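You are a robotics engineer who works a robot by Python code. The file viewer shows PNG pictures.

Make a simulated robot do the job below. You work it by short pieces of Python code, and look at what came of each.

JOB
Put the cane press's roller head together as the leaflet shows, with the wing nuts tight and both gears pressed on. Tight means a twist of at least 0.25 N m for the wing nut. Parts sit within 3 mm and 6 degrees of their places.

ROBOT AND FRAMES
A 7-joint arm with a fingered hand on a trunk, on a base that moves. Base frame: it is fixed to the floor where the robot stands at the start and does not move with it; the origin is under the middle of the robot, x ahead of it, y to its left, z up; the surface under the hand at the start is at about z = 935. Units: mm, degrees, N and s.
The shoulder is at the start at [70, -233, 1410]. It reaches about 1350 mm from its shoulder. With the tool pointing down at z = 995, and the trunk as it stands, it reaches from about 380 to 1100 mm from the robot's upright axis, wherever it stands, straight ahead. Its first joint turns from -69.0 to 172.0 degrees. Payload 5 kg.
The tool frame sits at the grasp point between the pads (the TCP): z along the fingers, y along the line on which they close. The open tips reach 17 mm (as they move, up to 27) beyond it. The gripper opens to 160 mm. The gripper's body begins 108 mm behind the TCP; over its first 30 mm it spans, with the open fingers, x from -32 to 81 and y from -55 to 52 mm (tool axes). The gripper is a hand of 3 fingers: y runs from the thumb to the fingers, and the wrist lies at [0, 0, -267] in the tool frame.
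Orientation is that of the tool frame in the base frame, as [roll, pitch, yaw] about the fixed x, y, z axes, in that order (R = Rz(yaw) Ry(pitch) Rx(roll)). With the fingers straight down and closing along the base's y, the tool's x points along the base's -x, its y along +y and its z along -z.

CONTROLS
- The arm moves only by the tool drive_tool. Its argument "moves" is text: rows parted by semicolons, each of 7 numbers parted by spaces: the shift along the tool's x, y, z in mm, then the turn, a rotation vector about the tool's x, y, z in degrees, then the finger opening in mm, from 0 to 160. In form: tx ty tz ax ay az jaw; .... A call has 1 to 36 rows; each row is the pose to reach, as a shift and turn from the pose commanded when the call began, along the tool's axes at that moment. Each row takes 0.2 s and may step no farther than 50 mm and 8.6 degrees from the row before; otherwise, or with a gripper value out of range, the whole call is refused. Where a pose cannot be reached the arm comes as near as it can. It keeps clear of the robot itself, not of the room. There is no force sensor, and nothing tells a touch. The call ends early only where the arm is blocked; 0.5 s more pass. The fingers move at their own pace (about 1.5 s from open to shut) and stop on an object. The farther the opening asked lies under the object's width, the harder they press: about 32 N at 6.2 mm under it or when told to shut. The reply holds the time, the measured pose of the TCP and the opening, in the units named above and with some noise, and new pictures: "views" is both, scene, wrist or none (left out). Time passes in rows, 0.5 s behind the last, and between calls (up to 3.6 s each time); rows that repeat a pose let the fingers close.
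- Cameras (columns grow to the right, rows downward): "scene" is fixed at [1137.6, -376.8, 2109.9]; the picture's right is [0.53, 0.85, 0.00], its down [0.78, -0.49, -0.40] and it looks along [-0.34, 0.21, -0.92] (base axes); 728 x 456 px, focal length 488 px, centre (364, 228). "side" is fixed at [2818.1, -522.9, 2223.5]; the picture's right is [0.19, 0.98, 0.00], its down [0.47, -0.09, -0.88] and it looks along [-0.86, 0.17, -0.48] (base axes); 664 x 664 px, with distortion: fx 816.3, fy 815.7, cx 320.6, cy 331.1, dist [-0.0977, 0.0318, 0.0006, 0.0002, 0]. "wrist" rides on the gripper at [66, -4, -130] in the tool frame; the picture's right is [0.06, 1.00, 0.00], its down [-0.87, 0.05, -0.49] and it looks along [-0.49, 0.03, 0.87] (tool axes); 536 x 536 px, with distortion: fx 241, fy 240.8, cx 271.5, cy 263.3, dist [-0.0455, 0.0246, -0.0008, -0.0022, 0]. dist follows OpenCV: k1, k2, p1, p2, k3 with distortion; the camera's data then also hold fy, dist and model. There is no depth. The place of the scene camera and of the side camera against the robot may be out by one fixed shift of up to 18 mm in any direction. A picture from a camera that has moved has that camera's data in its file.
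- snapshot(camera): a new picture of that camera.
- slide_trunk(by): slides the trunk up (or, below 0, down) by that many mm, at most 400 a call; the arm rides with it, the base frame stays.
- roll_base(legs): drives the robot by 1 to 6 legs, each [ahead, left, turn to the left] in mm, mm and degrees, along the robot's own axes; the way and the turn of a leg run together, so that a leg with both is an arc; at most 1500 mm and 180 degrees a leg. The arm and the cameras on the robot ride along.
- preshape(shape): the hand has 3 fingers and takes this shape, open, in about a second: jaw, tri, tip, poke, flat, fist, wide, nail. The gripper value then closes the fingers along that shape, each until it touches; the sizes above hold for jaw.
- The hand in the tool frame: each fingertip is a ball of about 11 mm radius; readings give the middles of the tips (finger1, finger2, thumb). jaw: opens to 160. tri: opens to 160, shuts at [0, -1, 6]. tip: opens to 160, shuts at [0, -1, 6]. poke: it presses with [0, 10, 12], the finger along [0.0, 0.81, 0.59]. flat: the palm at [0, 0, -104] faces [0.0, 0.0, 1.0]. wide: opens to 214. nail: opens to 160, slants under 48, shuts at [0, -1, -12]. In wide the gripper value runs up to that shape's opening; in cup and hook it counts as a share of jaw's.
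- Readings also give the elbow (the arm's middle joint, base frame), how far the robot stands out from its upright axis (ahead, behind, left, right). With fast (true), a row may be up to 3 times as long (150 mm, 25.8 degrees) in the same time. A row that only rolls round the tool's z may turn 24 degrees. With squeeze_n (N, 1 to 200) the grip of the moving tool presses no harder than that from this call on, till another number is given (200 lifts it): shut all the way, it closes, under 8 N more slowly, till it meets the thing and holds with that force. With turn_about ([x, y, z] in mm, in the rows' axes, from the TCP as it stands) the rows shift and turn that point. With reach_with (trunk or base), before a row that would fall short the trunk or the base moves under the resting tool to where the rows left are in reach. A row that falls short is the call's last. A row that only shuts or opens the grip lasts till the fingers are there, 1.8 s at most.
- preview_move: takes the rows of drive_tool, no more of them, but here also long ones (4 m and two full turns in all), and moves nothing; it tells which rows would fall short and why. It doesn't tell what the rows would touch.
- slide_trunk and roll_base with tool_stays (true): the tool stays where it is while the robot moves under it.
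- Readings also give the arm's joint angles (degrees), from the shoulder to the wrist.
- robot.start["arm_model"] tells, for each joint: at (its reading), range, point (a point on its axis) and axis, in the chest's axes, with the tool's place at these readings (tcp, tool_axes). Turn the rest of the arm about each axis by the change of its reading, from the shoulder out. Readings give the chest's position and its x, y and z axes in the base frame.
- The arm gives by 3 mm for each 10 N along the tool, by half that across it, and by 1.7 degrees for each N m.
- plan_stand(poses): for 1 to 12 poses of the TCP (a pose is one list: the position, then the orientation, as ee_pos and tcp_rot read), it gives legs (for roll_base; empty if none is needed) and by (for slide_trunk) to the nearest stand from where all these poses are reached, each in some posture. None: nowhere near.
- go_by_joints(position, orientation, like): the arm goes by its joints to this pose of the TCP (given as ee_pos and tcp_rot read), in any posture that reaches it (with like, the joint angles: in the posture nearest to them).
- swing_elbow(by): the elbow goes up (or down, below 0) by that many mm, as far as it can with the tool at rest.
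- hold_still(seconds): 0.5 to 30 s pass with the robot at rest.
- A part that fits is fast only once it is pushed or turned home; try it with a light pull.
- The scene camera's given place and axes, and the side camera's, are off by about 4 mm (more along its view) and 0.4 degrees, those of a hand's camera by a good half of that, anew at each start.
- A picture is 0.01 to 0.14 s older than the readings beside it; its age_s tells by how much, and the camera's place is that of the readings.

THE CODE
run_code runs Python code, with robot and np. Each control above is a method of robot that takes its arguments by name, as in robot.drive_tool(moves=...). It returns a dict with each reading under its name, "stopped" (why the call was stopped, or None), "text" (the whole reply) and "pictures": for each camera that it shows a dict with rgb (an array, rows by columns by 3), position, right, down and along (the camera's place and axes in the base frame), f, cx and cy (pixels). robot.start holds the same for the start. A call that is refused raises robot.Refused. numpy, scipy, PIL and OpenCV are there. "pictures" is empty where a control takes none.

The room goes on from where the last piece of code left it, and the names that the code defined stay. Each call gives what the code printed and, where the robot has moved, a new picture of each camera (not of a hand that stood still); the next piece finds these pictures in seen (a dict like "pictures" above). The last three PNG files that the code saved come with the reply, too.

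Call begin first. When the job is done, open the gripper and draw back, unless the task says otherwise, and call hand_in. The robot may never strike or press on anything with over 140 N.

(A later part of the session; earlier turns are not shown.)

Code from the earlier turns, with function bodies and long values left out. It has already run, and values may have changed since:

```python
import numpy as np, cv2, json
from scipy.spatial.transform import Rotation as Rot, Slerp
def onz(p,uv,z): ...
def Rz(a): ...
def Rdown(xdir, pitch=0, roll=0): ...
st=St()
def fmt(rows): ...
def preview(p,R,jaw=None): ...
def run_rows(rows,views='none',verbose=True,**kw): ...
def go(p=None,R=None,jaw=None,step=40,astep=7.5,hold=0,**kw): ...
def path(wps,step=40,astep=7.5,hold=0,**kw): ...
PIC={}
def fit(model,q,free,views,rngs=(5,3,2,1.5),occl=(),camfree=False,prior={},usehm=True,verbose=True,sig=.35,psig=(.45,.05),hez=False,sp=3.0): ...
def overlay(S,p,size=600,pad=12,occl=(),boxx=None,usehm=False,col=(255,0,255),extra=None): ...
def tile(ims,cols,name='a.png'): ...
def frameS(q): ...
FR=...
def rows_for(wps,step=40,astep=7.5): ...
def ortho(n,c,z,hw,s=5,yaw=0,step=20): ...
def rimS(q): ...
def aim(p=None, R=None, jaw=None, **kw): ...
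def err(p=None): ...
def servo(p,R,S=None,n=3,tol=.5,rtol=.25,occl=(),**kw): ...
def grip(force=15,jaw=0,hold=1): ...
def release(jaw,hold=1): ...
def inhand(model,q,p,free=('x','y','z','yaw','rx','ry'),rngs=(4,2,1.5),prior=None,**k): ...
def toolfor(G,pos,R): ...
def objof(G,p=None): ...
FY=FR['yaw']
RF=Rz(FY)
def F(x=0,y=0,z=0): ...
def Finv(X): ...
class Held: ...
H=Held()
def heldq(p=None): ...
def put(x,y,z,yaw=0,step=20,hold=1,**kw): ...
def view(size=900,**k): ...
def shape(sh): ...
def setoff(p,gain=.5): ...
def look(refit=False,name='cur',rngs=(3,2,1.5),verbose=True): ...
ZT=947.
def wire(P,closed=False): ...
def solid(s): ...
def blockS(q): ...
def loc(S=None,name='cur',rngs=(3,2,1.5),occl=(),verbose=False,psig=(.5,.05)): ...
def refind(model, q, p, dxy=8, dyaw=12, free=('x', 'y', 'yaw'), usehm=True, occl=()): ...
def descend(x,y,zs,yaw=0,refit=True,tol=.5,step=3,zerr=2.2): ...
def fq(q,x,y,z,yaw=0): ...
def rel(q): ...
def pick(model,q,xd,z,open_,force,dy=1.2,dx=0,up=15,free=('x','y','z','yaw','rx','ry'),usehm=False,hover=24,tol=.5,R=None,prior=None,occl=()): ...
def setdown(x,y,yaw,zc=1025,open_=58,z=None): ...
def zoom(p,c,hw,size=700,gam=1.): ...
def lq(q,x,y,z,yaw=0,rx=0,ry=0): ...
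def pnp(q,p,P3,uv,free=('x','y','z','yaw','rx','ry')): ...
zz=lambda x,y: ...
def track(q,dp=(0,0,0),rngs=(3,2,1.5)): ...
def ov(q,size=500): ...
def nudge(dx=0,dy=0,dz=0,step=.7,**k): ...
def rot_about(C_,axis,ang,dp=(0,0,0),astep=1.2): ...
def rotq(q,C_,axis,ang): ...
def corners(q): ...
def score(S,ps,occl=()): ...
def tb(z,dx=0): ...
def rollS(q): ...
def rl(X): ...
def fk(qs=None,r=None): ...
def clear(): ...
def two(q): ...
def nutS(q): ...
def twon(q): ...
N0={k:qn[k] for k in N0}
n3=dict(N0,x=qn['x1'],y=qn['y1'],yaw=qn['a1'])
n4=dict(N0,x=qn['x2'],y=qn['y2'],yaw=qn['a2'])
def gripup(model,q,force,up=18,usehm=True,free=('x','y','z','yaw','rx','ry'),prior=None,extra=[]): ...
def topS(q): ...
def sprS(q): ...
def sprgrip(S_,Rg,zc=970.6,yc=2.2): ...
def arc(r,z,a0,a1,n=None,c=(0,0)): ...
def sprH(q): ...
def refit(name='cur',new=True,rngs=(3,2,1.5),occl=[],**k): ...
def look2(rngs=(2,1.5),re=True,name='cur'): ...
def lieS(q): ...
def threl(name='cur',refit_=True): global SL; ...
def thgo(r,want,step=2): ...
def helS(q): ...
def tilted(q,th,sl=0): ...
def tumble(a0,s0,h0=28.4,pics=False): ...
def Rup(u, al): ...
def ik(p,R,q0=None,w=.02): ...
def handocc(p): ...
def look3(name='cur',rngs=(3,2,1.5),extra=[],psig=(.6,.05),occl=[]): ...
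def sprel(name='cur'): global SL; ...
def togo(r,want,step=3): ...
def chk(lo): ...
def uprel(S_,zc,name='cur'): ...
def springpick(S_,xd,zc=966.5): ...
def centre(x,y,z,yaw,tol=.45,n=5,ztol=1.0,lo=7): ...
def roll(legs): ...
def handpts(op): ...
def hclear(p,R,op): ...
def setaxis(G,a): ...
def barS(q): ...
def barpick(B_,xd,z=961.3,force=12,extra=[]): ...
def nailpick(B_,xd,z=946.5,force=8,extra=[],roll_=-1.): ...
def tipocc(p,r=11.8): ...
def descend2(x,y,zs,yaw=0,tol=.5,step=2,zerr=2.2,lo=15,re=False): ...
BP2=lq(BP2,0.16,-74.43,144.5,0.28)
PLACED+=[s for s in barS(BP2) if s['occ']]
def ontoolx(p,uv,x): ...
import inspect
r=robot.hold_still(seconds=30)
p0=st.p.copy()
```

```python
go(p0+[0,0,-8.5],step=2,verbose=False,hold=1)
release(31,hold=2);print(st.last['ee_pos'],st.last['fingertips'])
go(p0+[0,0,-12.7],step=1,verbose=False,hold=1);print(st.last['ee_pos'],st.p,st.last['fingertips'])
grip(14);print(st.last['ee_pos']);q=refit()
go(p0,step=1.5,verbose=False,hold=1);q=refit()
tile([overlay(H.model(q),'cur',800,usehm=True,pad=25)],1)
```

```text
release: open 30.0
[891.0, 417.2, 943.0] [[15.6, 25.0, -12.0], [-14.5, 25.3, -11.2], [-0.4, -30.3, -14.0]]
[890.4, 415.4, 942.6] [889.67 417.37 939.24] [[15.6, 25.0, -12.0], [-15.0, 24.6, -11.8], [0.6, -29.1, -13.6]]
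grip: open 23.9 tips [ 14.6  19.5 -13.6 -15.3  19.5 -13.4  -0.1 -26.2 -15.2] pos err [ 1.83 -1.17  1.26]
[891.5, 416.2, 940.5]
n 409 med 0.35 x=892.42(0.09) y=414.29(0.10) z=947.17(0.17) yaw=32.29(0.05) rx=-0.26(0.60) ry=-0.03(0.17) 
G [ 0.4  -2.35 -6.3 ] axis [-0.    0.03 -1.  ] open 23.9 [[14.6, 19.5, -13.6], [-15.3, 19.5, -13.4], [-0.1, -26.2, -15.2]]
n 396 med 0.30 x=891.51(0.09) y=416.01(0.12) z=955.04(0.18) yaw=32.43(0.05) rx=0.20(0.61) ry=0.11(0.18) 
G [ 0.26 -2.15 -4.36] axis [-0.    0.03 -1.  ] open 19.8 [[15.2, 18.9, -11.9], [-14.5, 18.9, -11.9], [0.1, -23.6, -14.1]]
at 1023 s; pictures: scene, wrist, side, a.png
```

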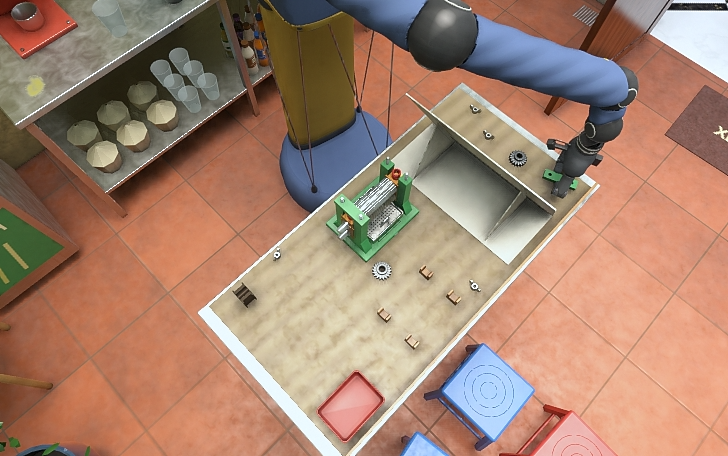

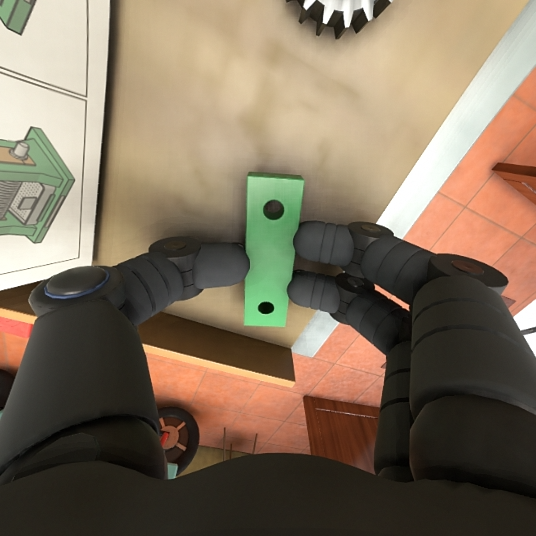

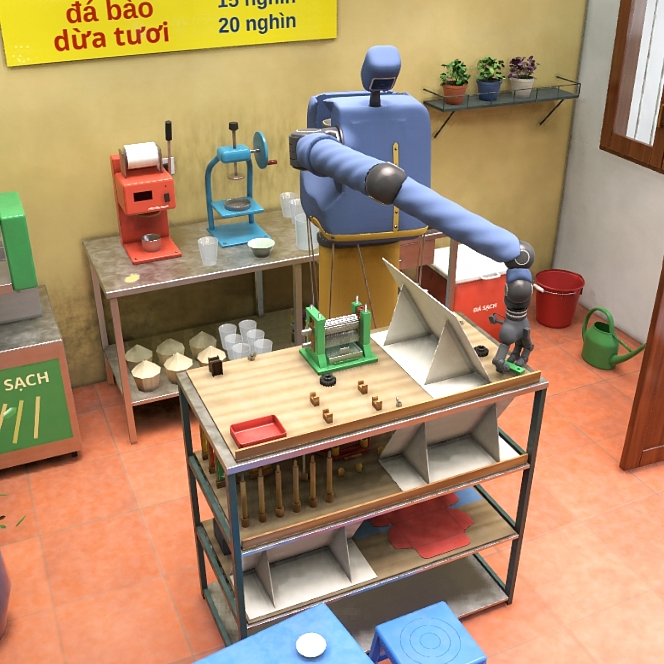

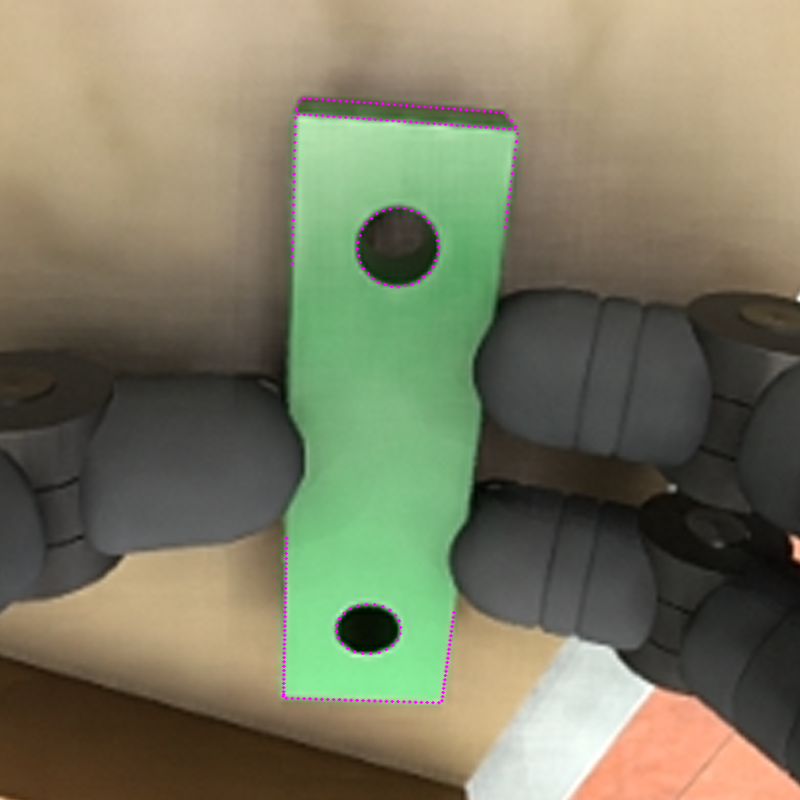

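```python
for i in range(2):
    path([(p0+[-8,-4,14],st.R,st.jaw),(p0,st.R,st.jaw),(p0+[-8,-4,14],st.R,st.jaw),(p0,st.R,st.jaw)],step=20,verbose=False);chk(17)
    q=refit()
r=robot.hold_still(seconds=30);st.last=r;print(r['opening'],r['fingertips']);q=refit()
print(hclear(np.array([860,390,1000.]),st.R,20),hclear(np.array([850,330,1150.]),st.R,20),hclear(np.array([840,290,1290.]),st.R,20))
```

```text
n 403 med 0.30 x=891.15(0.08) y=415.80(0.11) z=955.34(0.18) yaw=32.42(0.05) rx=0.46(0.59) ry=0.05(0.18) 
G [ 0.22 -2.11 -4.3 ] axis [-0.    0.03 -1.  ] open 19.8 [[15.2, 18.9, -11.9], [-14.5, 18.9, -11.9], [0.1, -23.6, -14.1]]
n 404 med 0.31 x=889.71(0.09) y=415.02(0.11) z=954.82(0.18) yaw=32.26(0.05) rx=0.55(0.58) ry=-0.16(0.18) 
G [ 0.16 -2.17 -4.28] axis [ 0.    0.03 -1.  ] open 19.8 [[15.2, 18.9, -11.9], [-14.5, 18.9, -11.9], [0.1, -23.6, -14.1]]
19.5 [[15.0, 20.7, -11.0], [-14.5, 18.9, -11.9], [0.1, -23.6, -14.1]]
n 392 med 0.32 x=889.74(0.09) y=414.94(0.12) z=954.83(0.19) yaw=32.34(0.05) rx=0.21(0.59) ry=-0.67(0.19) 
G [ 0.09 -1.99 -4.07] axis [ 0.01  0.03 -1.  ] open 19.5 [[15.0, 20.7, -11.0], [-14.5, 18.9, -11.9], [0.1, -23.6, -14.1]]
(np.float64(34.4), array([  0.  , -75.67, -55.  ,  19.  ])) (np.float64(59.6), array([  0.  , -75.67, -55.  ,  19.  ])) (np.float64(115.8), array([  0. , -43.5, -18. ,  14. ]))
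at 1056 s; pictures: scene, wrist, side
```

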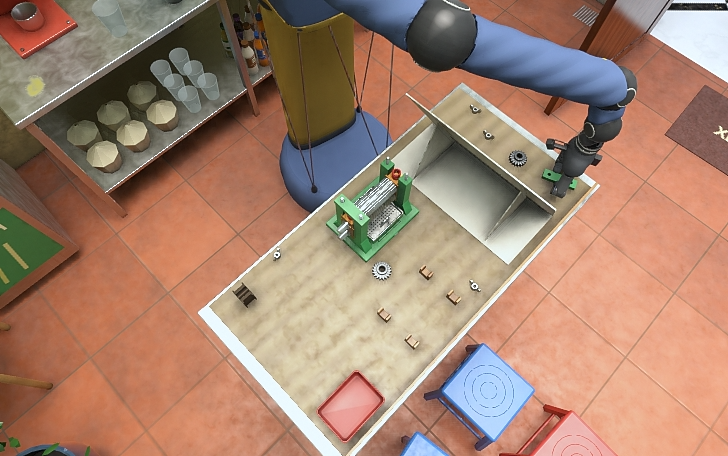

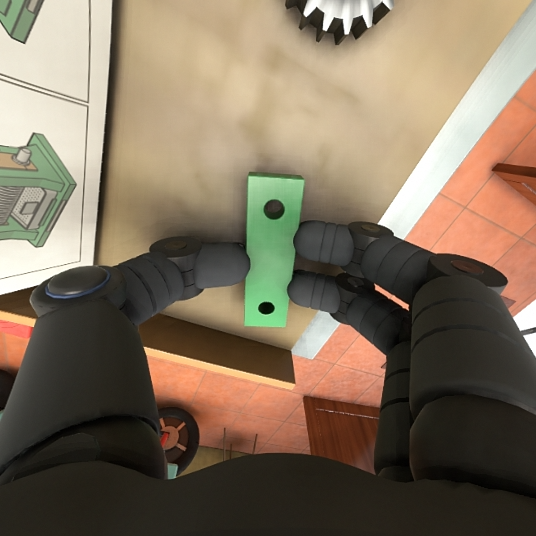

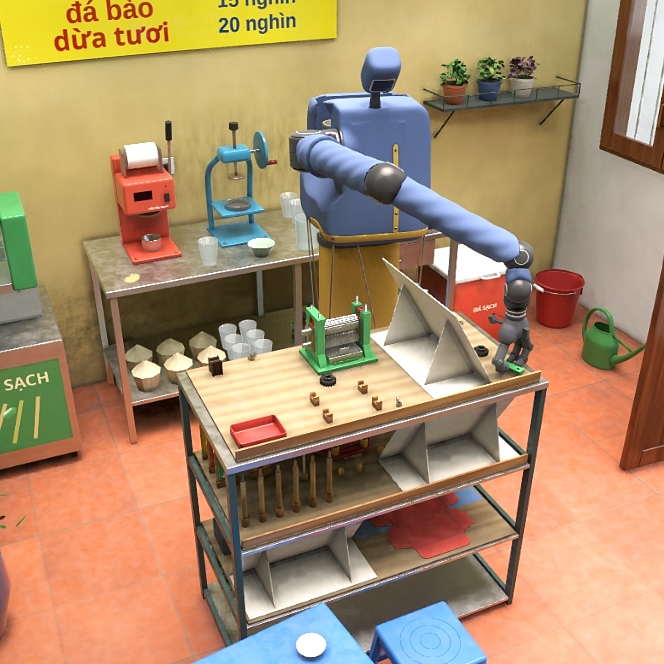

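```python
pe,Re=toolfor(H.G,F(0,75.15,200),Rz(FY))
print(hclear(pe,Re,20),hclear(toolfor(H.G,F(0,75.15,145),Rz(FY))[0],Re,34))
Rm=Rot.from_matrix(np.stack([st.R,Re])).mean().as_matrix()
way=[(np.array([875,405,975.]),st.R,0),(np.array([860,385,1020.]),st.R,0),(np.array([845,330,1150.]),st.R,0),(np.array([825,280,1285.]),Rm,0),(np.array([765,150,1290.]),Re,0),(np.array([pe[0],pe[1]+10,1285]),Re,0),(np.array([pe[0],pe[1],1250]),Re,0),(pe+[0,0,10],Re,0)]
print([hclear(p,R,20)[0] for p,R,_ in way])
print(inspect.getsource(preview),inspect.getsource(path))
preview(way)
```

```text
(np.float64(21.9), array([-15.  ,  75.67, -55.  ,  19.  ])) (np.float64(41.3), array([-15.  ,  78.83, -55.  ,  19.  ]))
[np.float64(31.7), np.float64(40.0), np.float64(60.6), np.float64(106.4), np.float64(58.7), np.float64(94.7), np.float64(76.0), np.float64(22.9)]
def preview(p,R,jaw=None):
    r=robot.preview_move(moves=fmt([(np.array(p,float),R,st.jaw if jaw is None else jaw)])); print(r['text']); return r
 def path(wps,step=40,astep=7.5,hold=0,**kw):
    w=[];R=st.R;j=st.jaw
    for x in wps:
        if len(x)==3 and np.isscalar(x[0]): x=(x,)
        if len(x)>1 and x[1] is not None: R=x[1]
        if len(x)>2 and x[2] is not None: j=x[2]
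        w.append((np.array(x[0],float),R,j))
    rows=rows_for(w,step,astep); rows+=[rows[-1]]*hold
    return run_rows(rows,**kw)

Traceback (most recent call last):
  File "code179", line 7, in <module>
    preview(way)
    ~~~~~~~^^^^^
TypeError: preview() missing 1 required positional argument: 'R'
at 1056 s; pictures: none, as the robot has not moved
```

```python
oy=RF@np.array([0,-22.,0])
way=way[:5]+[(np.array([pe[0],pe[1],1285])+oy,Re,0),(pe+oy+[0,0,10],Re,0),(pe+[0,0,-4],Re,0)]
r=robot.preview_move(moves=fmt(way));print(r['text'])
if 'short' not in r['text'].lower() or 'no row' in r['text'].lower(): print('ok')
```

```text
every row is in reach
fingertips at the last pose, as now bent (base frame): [[678.0, 18.0, 1164.0], [707.0, 24.0, 1164.0], [703.0, -21.0, 1165.0]]
ok
at 1056 s; pictures: scene, wrist, side
```

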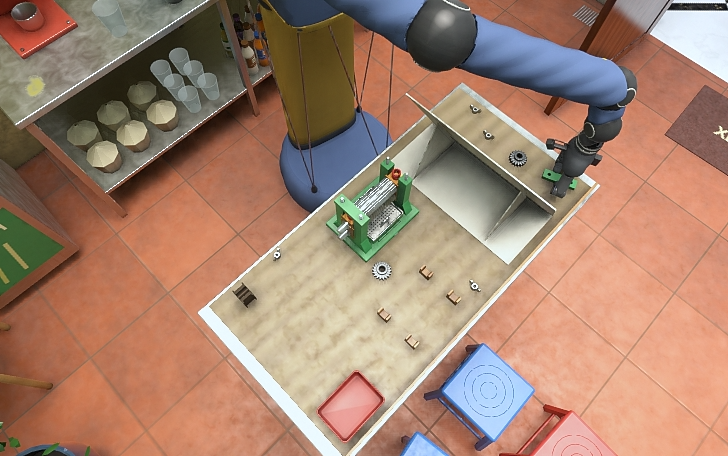

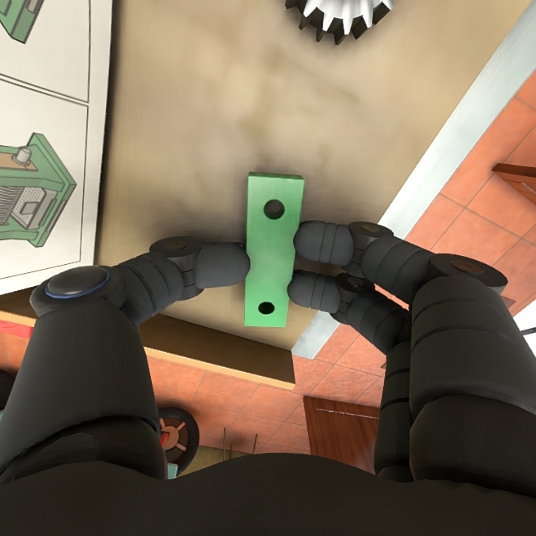

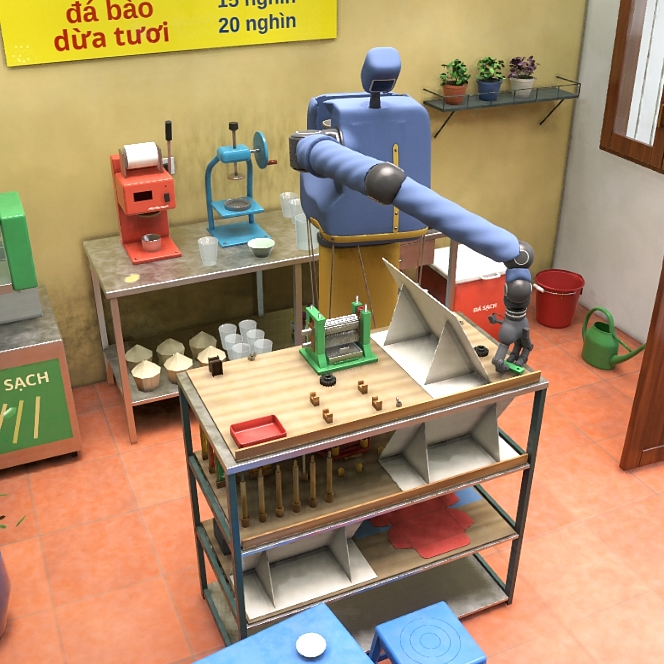

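```python
path(way[:2],step=15,astep=5,verbose=False);chk(17)
path(way[2:],step=24,astep=5,verbose=False,hold=1);chk(17)
look2((3,2,1.5));clear()
put(0,75.15,182);chk(17);look2()
put(0,75.15,174,step=4);chk(17);look2()
tile([overlay(frameS(FR)+H.model(H.q),'cur',900,usehm=True,pad=10)],1)
```

```text
part [ -1.38  75.7  195.88] yaw -0.0 tilt [ 2.05 -0.92] | G [ 0.66 -2.16 -5.43] off [-0.84  0.79 -1.48] open 19.5 tipz [202.27 202.83 203.82]
axis-to-leaflet (upper,fore,w1,w2) [512, 319, 239, 192] q [122.5, 37.6, -121.9, 122.7, -66.0, 16.7, 68.0] elbow [531.6, -371.1, 1660.0]
 part [  0.12  74.18 182.66] yaw -0.2 tilt [-0.39 -0.35] | G [ 0.6  -2.2  -5.28] off [-0.76 -0.15 -0.67] open 19.5 tipz [188.28 189.97 190.85]
 part [ -0.01  76.37 174.05] yaw -0.1 tilt [-0.1   0.28] | G [ 0.6  -2.23 -5.29] off [-0.76  1.09 -0.63] open 19.5 tipz [179.59 181.1  182.39]
at 1068 s; pictures: scene, wrist, side, a.png
```

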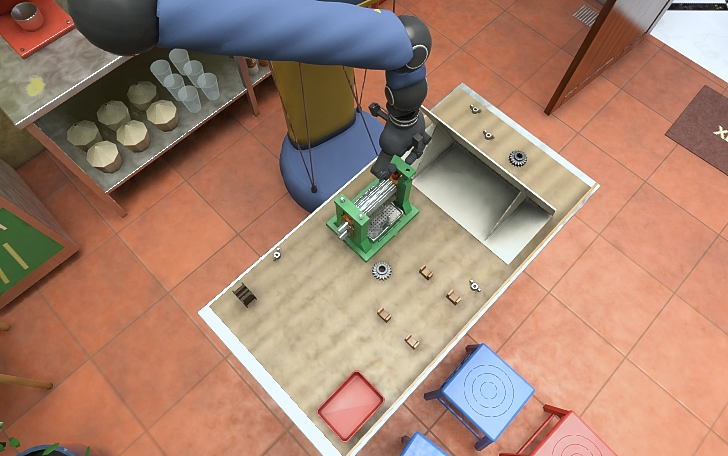

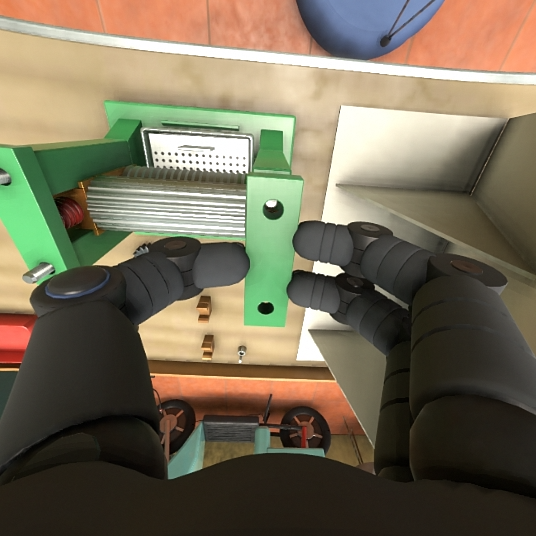

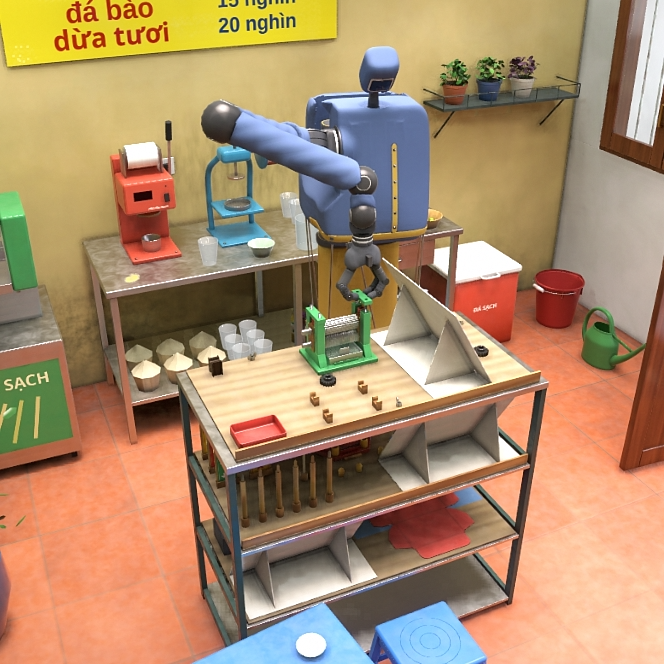

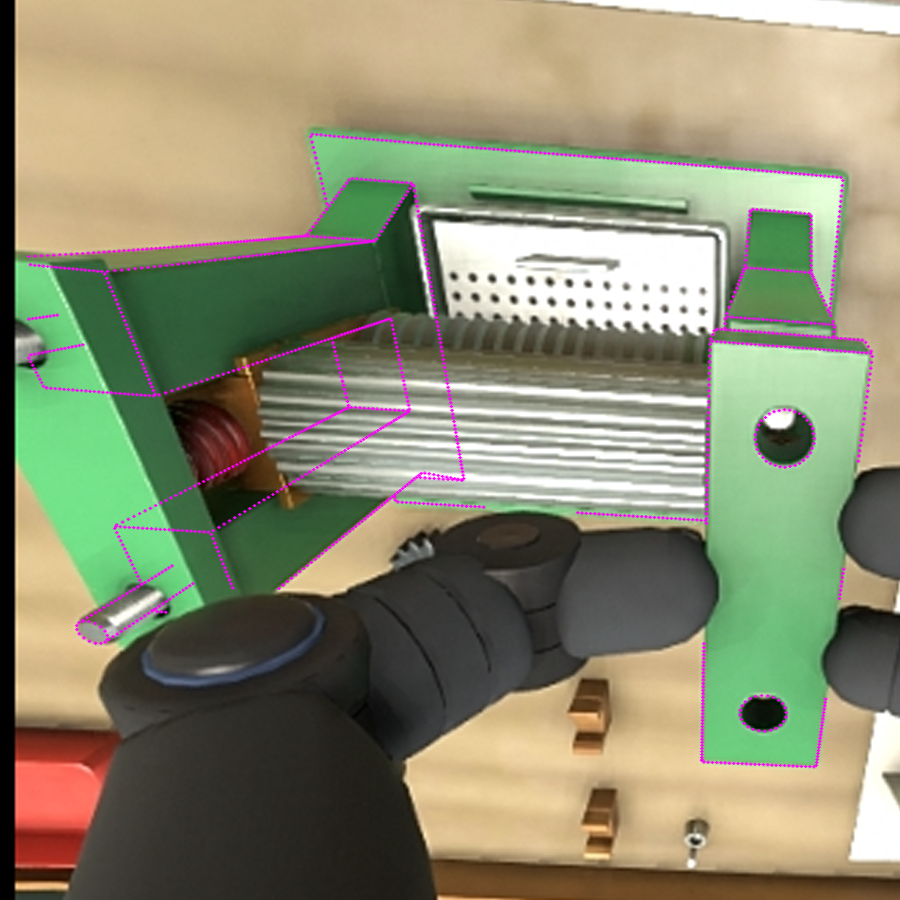

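```python
ok=descend2(0,75.15,[172.3,169,166,162,156]);print(ok)
if ok: ok=descend2(0,75.15,[151,147.5,145.5],tol=.7);print(ok)
tile([overlay(frameS(FR)+H.model(H.q),'cur',900,usehm=True,pad=10)],1)
```

```text
part [ -0.18  75.12 172.06] yaw -0.1 tilt [-0.11  0.17] | G [ 0.6  -2.23 -5.29] off [-0.93  1.04 -0.88] open 19.5 tipz [177.63 179.15 180.35]
 part [  0.13  74.68 169.57] yaw 0.4 tilt [-0.02  0.08] | G [ 0.6  -2.23 -5.29] off [-0.81  0.56 -0.31] open 19.5 tipz [175.21 176.68 177.83]
 part [  0.58  75.28 164.79] yaw 0.0 tilt [ 0.13 -0.01] | G [ 0.6  -2.23 -5.29] off [-0.24  0.69 -1.53] open 19.5 tipz [170.49 171.89 173.01]
 part [ -0.39  75.23 166.59] yaw 0.1 tilt [ 0.07 -0.02] | G [ 0.6  -2.23 -5.29] off [-0.64  0.78 -0.94] open 19.5 tipz [172.29 173.71 174.82]
 part [ -0.96  74.92 161.5 ] yaw 0.1 tilt [ 0.11 -0.03] | G [ 0.6  -2.23 -5.29] off [-1.61  0.55 -1.44] open 19.5 tipz [167.21 168.61 169.71]
 part [  0.22  74.91 162.56] yaw 0.0 tilt [ 0.16 -0.01] | G [ 0.6  -2.23 -5.29] off [-1.41  0.31 -0.88] open 19.5 tipz [168.28 169.66 170.79]
 part [  0.16  76.05 155.75] yaw 0.1 tilt [ 0.06 -0.06] | G [ 0.6  -2.23 -5.29] off [-1.26  1.22 -1.13] open 19.5 tipz [162.65 162.88 163.95]
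 part [ -0.38  74.44 155.81] yaw 0.1 tilt [ 0.08 -0.11] | G [ 0.6  -2.23 -5.29] off [-1.65  0.52 -1.32] open 19.5 tipz [162.73 162.96 164.  ]
True
 part [  0.03  75.11 150.76] yaw 0.1 tilt [ 0.12 -0.04] | G [ 0.6  -2.23 -5.29] off [-1.64  0.49 -1.56] open 19.5 tipz [157.67 157.88 158.98]
 part [  0.02  75.18 147.68] yaw 0.0 tilt [ 0.12 -0.04] | G [ 0.6  -2.23 -5.29] off [-1.63  0.53 -1.37] open 19.5 tipz [154.59 154.8  155.9 ]
 part [  0.34  75.   145.85] yaw 0.1 tilt [-0.15  0.17] | G [ 0.6  -2.23 -5.29] off [-1.28  0.36 -1.03] open 19.5 tipz [152.61 152.95 154.14]
True
at 1077 s; pictures: scene, wrist, side, a.png
```

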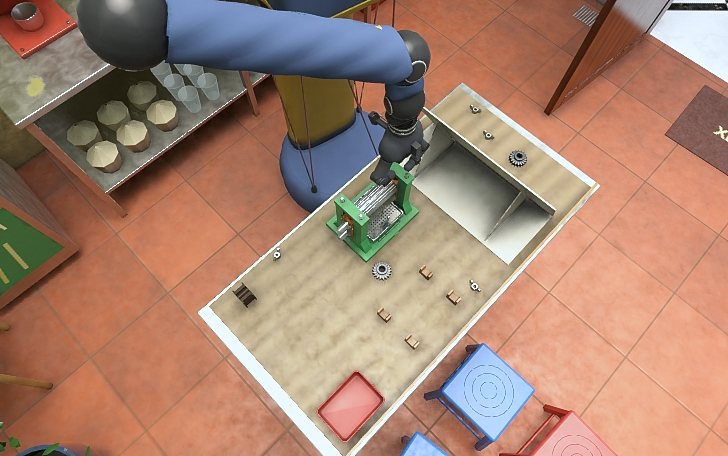

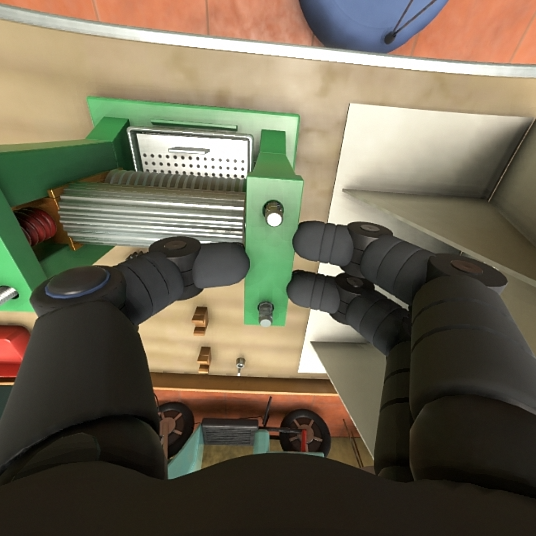

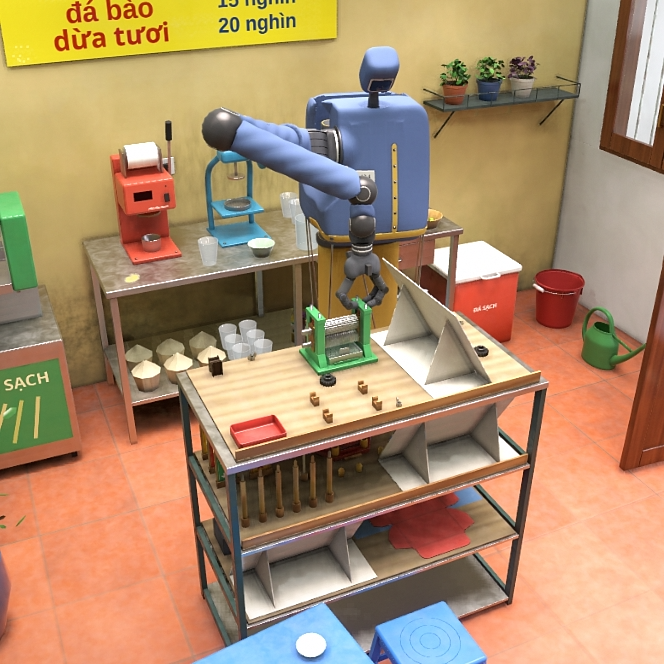

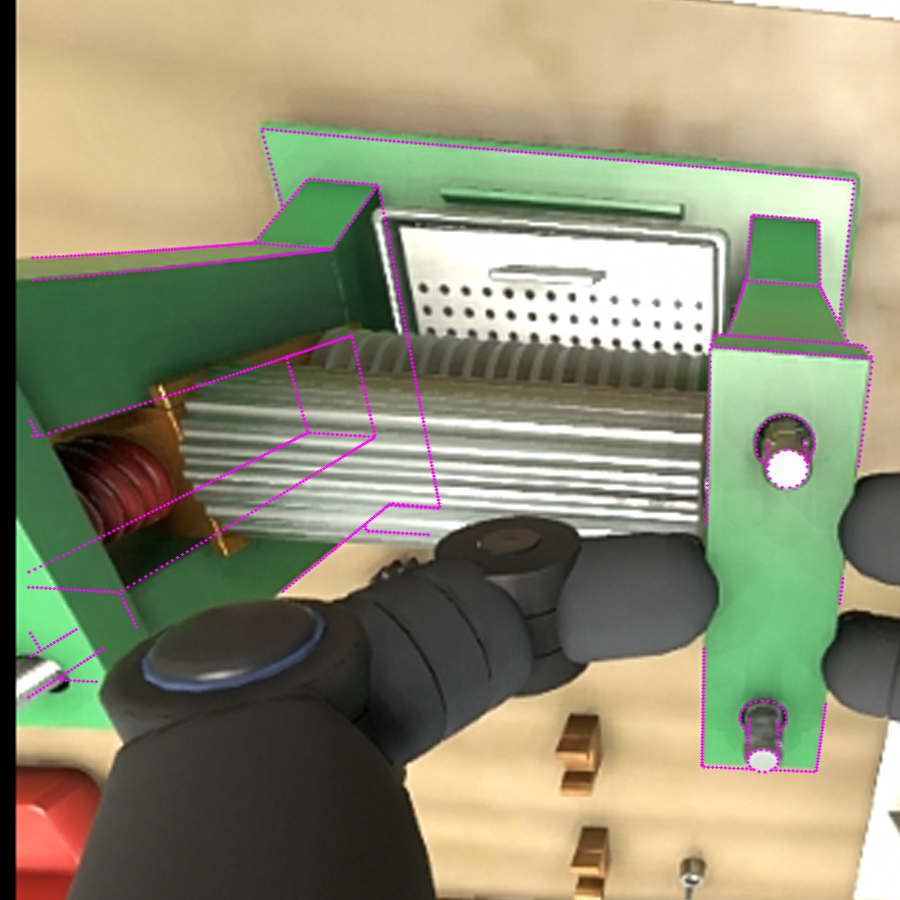

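```python
put(0,75.15,144.8,step=1);qb=heldq()
release(34,hold=2);H.model=None
go(st.p+[0,0,35]+RF@np.array([0,-5,0]),step=8,verbose=False,hold=1)
p=look(False)
BP1=fit(barS,dict(qb,rx=0,ry=0),['x','y','z','yaw','rx','ry'],[p],rngs=(3,2,1.5),occl=frameS(FR)+tipocc(p),prior=dict(x=2,y=2,z=2,yaw=2,rx=1,ry=1),sp=1.)
print(Finv([BP1['x'],BP1['y'],BP1['z']]),BP1['yaw']-FY)
PLACED+=barS(BP1)
tile([overlay(frameS(FR)+barS(BP1),'cur',900,usehm=True,pad=10)],1)
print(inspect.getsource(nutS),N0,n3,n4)
```

```text
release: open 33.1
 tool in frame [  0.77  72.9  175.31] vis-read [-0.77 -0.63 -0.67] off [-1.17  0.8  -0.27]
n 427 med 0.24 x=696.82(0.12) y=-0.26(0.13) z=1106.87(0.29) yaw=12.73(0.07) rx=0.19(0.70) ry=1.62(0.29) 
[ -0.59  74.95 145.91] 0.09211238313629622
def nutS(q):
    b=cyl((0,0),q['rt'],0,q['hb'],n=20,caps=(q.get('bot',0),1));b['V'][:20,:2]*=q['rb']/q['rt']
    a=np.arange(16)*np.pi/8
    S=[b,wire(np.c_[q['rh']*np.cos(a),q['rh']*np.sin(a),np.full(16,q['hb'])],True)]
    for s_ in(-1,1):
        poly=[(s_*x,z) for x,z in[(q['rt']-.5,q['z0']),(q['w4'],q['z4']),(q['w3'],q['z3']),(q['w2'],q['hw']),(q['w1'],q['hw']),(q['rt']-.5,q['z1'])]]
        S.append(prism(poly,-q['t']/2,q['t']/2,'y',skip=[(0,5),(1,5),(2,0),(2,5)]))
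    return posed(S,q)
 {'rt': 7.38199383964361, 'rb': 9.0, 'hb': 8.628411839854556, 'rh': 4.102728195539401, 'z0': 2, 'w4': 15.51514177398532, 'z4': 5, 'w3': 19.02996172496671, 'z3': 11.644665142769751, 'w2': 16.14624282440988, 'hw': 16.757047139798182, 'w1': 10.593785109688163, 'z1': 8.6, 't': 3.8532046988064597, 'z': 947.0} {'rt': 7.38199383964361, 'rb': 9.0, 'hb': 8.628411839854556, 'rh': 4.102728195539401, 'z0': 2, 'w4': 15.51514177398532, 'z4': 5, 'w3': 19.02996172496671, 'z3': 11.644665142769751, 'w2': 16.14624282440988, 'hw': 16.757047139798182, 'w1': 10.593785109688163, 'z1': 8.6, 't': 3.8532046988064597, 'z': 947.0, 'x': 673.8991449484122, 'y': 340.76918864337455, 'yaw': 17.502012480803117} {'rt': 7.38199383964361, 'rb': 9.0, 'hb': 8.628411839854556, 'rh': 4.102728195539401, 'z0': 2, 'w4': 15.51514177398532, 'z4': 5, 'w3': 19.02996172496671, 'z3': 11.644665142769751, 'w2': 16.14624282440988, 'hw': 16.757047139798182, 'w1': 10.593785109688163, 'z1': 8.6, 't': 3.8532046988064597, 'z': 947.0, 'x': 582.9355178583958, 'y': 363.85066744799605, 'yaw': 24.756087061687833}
at 1081 s; pictures: scene, wrist, side, a.png
```

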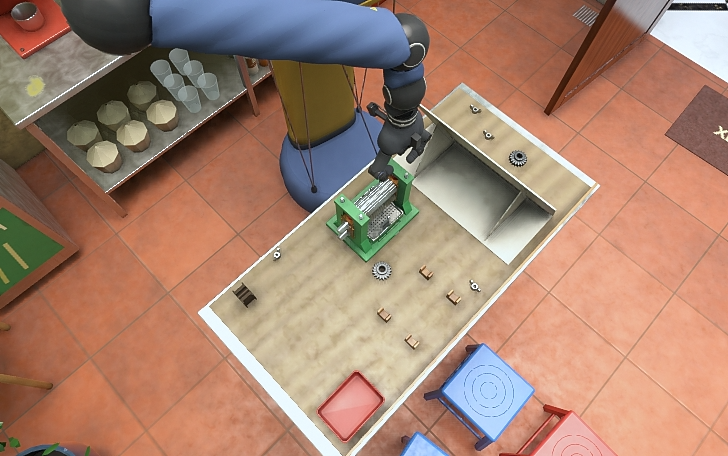

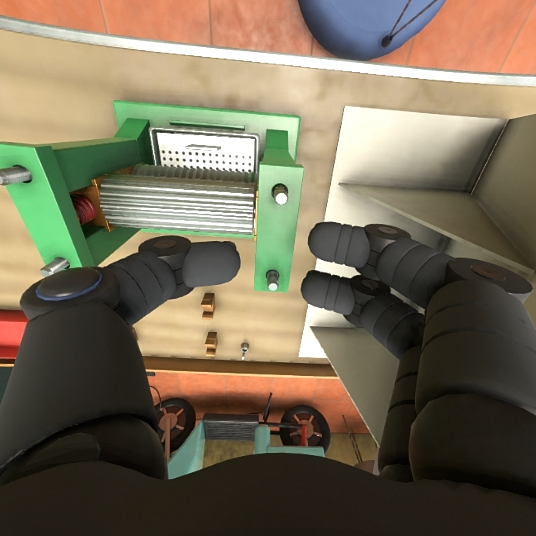

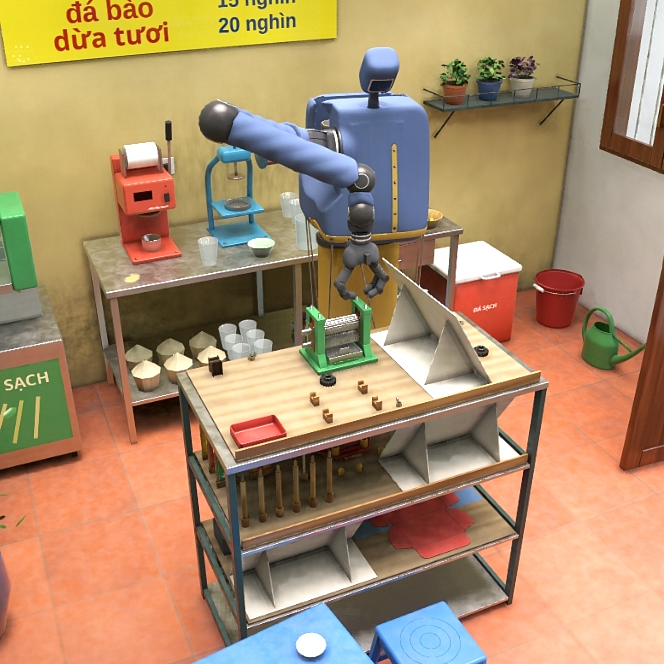

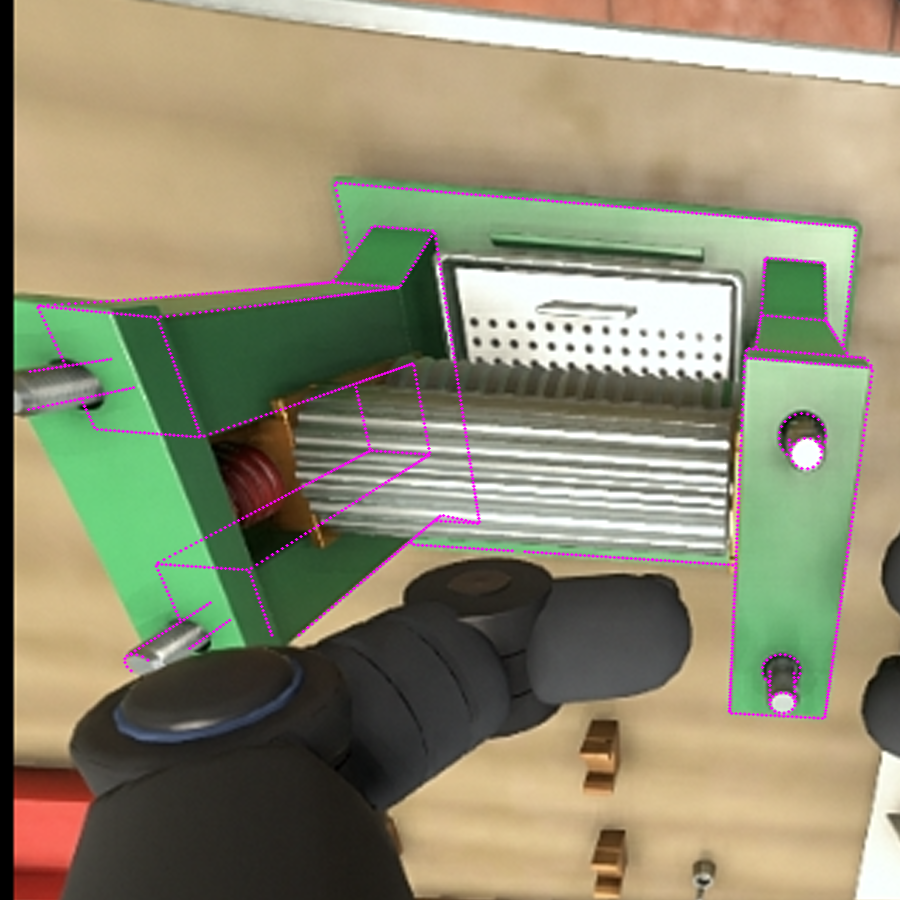

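```python
path([(F(0,40,215),st.R,34),(np.array([880,-40,1230.]),Rdown(192.6),34)],step=30,verbose=False)
shape('jaw');go(jaw=40,verbose=False,hold=1)
go([985,30,1040],Rdown(192.6),step=35,verbose=False,hold=1);p=loc(None,'n2a');clear()
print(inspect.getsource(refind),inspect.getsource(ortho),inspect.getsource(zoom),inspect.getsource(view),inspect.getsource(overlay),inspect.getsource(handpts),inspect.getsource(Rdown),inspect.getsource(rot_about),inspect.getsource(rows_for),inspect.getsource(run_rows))
```

```text
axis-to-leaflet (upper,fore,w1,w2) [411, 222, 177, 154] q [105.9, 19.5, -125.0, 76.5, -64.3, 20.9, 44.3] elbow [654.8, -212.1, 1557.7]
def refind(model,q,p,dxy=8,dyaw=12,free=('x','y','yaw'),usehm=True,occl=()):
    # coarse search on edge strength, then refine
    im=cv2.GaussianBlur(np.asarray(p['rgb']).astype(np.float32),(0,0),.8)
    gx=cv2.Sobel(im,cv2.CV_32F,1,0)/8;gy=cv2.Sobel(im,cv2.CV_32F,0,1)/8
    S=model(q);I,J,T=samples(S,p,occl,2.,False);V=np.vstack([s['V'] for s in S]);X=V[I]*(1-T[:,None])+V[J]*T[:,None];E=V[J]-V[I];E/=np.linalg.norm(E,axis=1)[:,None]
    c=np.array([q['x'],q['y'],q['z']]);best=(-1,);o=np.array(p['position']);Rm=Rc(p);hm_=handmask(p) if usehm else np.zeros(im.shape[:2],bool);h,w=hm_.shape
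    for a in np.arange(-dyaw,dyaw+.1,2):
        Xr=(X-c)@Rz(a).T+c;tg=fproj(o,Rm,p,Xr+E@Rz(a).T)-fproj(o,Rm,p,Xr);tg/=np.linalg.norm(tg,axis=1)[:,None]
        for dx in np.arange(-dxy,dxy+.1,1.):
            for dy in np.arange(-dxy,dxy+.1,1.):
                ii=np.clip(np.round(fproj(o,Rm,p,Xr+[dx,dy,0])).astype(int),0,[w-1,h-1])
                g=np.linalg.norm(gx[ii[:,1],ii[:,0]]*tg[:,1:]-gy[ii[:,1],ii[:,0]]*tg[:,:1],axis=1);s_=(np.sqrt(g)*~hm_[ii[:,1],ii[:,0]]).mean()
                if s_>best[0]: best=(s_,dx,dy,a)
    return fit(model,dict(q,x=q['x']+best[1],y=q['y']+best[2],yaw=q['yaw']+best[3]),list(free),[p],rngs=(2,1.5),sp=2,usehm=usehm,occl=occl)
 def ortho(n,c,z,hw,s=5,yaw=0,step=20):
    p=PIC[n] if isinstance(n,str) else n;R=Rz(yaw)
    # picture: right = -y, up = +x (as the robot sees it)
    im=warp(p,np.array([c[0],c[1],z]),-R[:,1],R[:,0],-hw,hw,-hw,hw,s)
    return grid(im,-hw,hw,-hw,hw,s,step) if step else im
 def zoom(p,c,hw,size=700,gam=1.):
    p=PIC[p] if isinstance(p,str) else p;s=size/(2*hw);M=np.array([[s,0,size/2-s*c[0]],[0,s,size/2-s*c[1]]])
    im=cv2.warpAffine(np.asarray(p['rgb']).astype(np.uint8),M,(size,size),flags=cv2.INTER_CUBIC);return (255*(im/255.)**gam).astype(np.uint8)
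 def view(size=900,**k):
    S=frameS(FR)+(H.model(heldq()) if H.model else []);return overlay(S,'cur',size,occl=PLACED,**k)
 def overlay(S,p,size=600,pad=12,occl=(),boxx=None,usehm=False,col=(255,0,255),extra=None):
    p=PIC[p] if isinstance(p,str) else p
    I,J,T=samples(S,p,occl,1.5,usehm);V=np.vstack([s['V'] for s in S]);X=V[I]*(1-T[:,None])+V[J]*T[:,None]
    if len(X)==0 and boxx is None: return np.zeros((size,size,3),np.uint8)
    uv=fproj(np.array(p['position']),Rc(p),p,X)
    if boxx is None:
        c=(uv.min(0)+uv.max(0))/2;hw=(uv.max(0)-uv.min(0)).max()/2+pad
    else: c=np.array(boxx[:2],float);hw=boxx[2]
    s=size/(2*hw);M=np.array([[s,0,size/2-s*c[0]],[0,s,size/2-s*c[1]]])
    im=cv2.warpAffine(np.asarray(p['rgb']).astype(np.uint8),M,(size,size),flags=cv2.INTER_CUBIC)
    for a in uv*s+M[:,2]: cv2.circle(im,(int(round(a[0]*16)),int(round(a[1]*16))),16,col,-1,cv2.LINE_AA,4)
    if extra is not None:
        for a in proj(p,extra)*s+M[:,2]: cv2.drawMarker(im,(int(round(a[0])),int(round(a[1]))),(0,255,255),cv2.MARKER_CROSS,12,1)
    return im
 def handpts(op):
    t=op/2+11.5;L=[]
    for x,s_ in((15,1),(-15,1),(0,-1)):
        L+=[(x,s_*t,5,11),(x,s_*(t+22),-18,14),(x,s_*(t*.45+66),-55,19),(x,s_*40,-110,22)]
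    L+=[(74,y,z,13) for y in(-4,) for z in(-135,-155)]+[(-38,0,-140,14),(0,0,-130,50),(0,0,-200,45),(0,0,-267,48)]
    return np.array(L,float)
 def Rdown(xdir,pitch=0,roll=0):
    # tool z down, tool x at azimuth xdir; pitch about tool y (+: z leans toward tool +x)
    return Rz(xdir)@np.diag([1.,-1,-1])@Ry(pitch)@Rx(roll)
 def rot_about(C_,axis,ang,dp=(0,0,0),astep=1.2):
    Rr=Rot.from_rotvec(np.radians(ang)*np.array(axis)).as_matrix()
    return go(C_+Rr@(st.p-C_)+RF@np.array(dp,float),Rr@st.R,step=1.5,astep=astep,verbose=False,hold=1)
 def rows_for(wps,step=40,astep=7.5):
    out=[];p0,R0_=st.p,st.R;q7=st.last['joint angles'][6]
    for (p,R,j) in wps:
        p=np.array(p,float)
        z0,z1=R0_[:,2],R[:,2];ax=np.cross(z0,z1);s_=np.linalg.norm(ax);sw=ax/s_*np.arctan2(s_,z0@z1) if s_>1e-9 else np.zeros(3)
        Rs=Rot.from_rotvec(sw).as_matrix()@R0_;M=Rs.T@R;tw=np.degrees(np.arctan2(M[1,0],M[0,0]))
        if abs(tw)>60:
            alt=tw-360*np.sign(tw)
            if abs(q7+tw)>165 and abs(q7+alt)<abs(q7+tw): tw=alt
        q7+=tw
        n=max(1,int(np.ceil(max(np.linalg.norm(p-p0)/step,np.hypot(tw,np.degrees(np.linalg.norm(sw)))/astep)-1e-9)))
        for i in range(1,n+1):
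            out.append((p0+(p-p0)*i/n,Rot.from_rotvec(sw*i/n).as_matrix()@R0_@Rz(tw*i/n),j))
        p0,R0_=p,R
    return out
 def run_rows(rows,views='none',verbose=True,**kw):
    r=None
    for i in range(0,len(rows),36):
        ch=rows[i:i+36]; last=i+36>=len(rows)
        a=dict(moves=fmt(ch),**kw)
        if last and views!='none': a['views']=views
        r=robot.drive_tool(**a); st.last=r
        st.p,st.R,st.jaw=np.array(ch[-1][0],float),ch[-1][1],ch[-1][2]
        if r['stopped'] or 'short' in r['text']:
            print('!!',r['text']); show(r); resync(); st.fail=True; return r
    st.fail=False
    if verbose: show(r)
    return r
at 1089 s; pictures: scene, wrist, side
```

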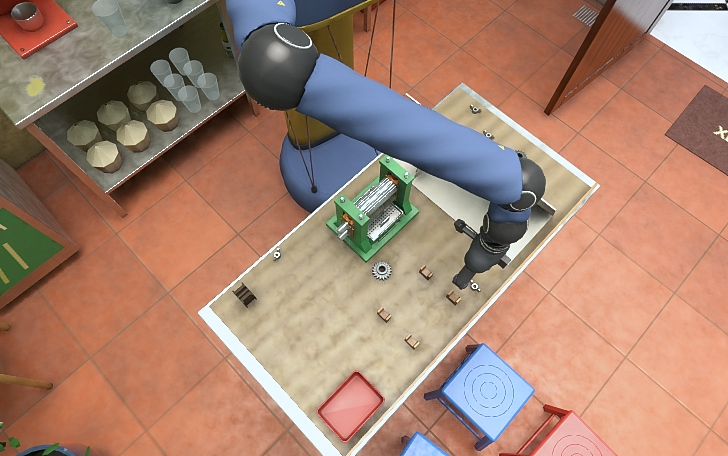

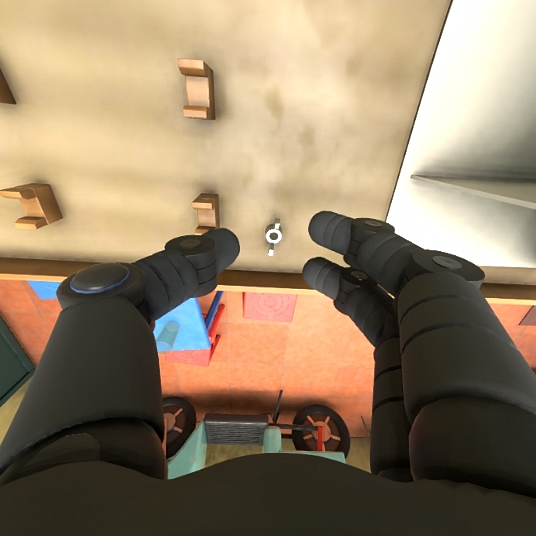

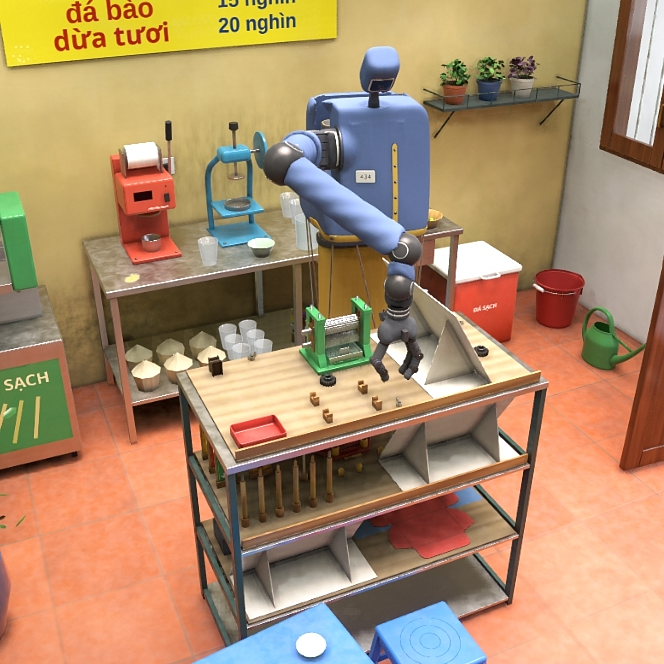

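```python
c=onz(PIC['n2a'],(273.5,236),ZT+9);print(c)
go([c[0]-5,c[1]+4,1005],Rdown(192.6),step=15,verbose=False,hold=1);p=loc(None,'n2b')
n2=refind(nutS,dict(N0,x=c[0],y=c[1],yaw=6),p,dxy=4,dyaw=14)
print(hclear(np.array([c[0],c[1],964]),Rdown(186),30))
tile([overlay(nutS(n2),p,700,pad=10),ortho(p,c,ZT,100,3.5,yaw=FY)],2)
```

```text
[1006.4    38.39  956.  ]
n 64 med 0.23 x=1006.02(0.13) y=38.29(0.09) yaw=4.77(0.47) 
(np.float64(102.2), array([   0.,    0., -267.,   48.]))
at 1090 s; pictures: scene, wrist, side, a.png
```

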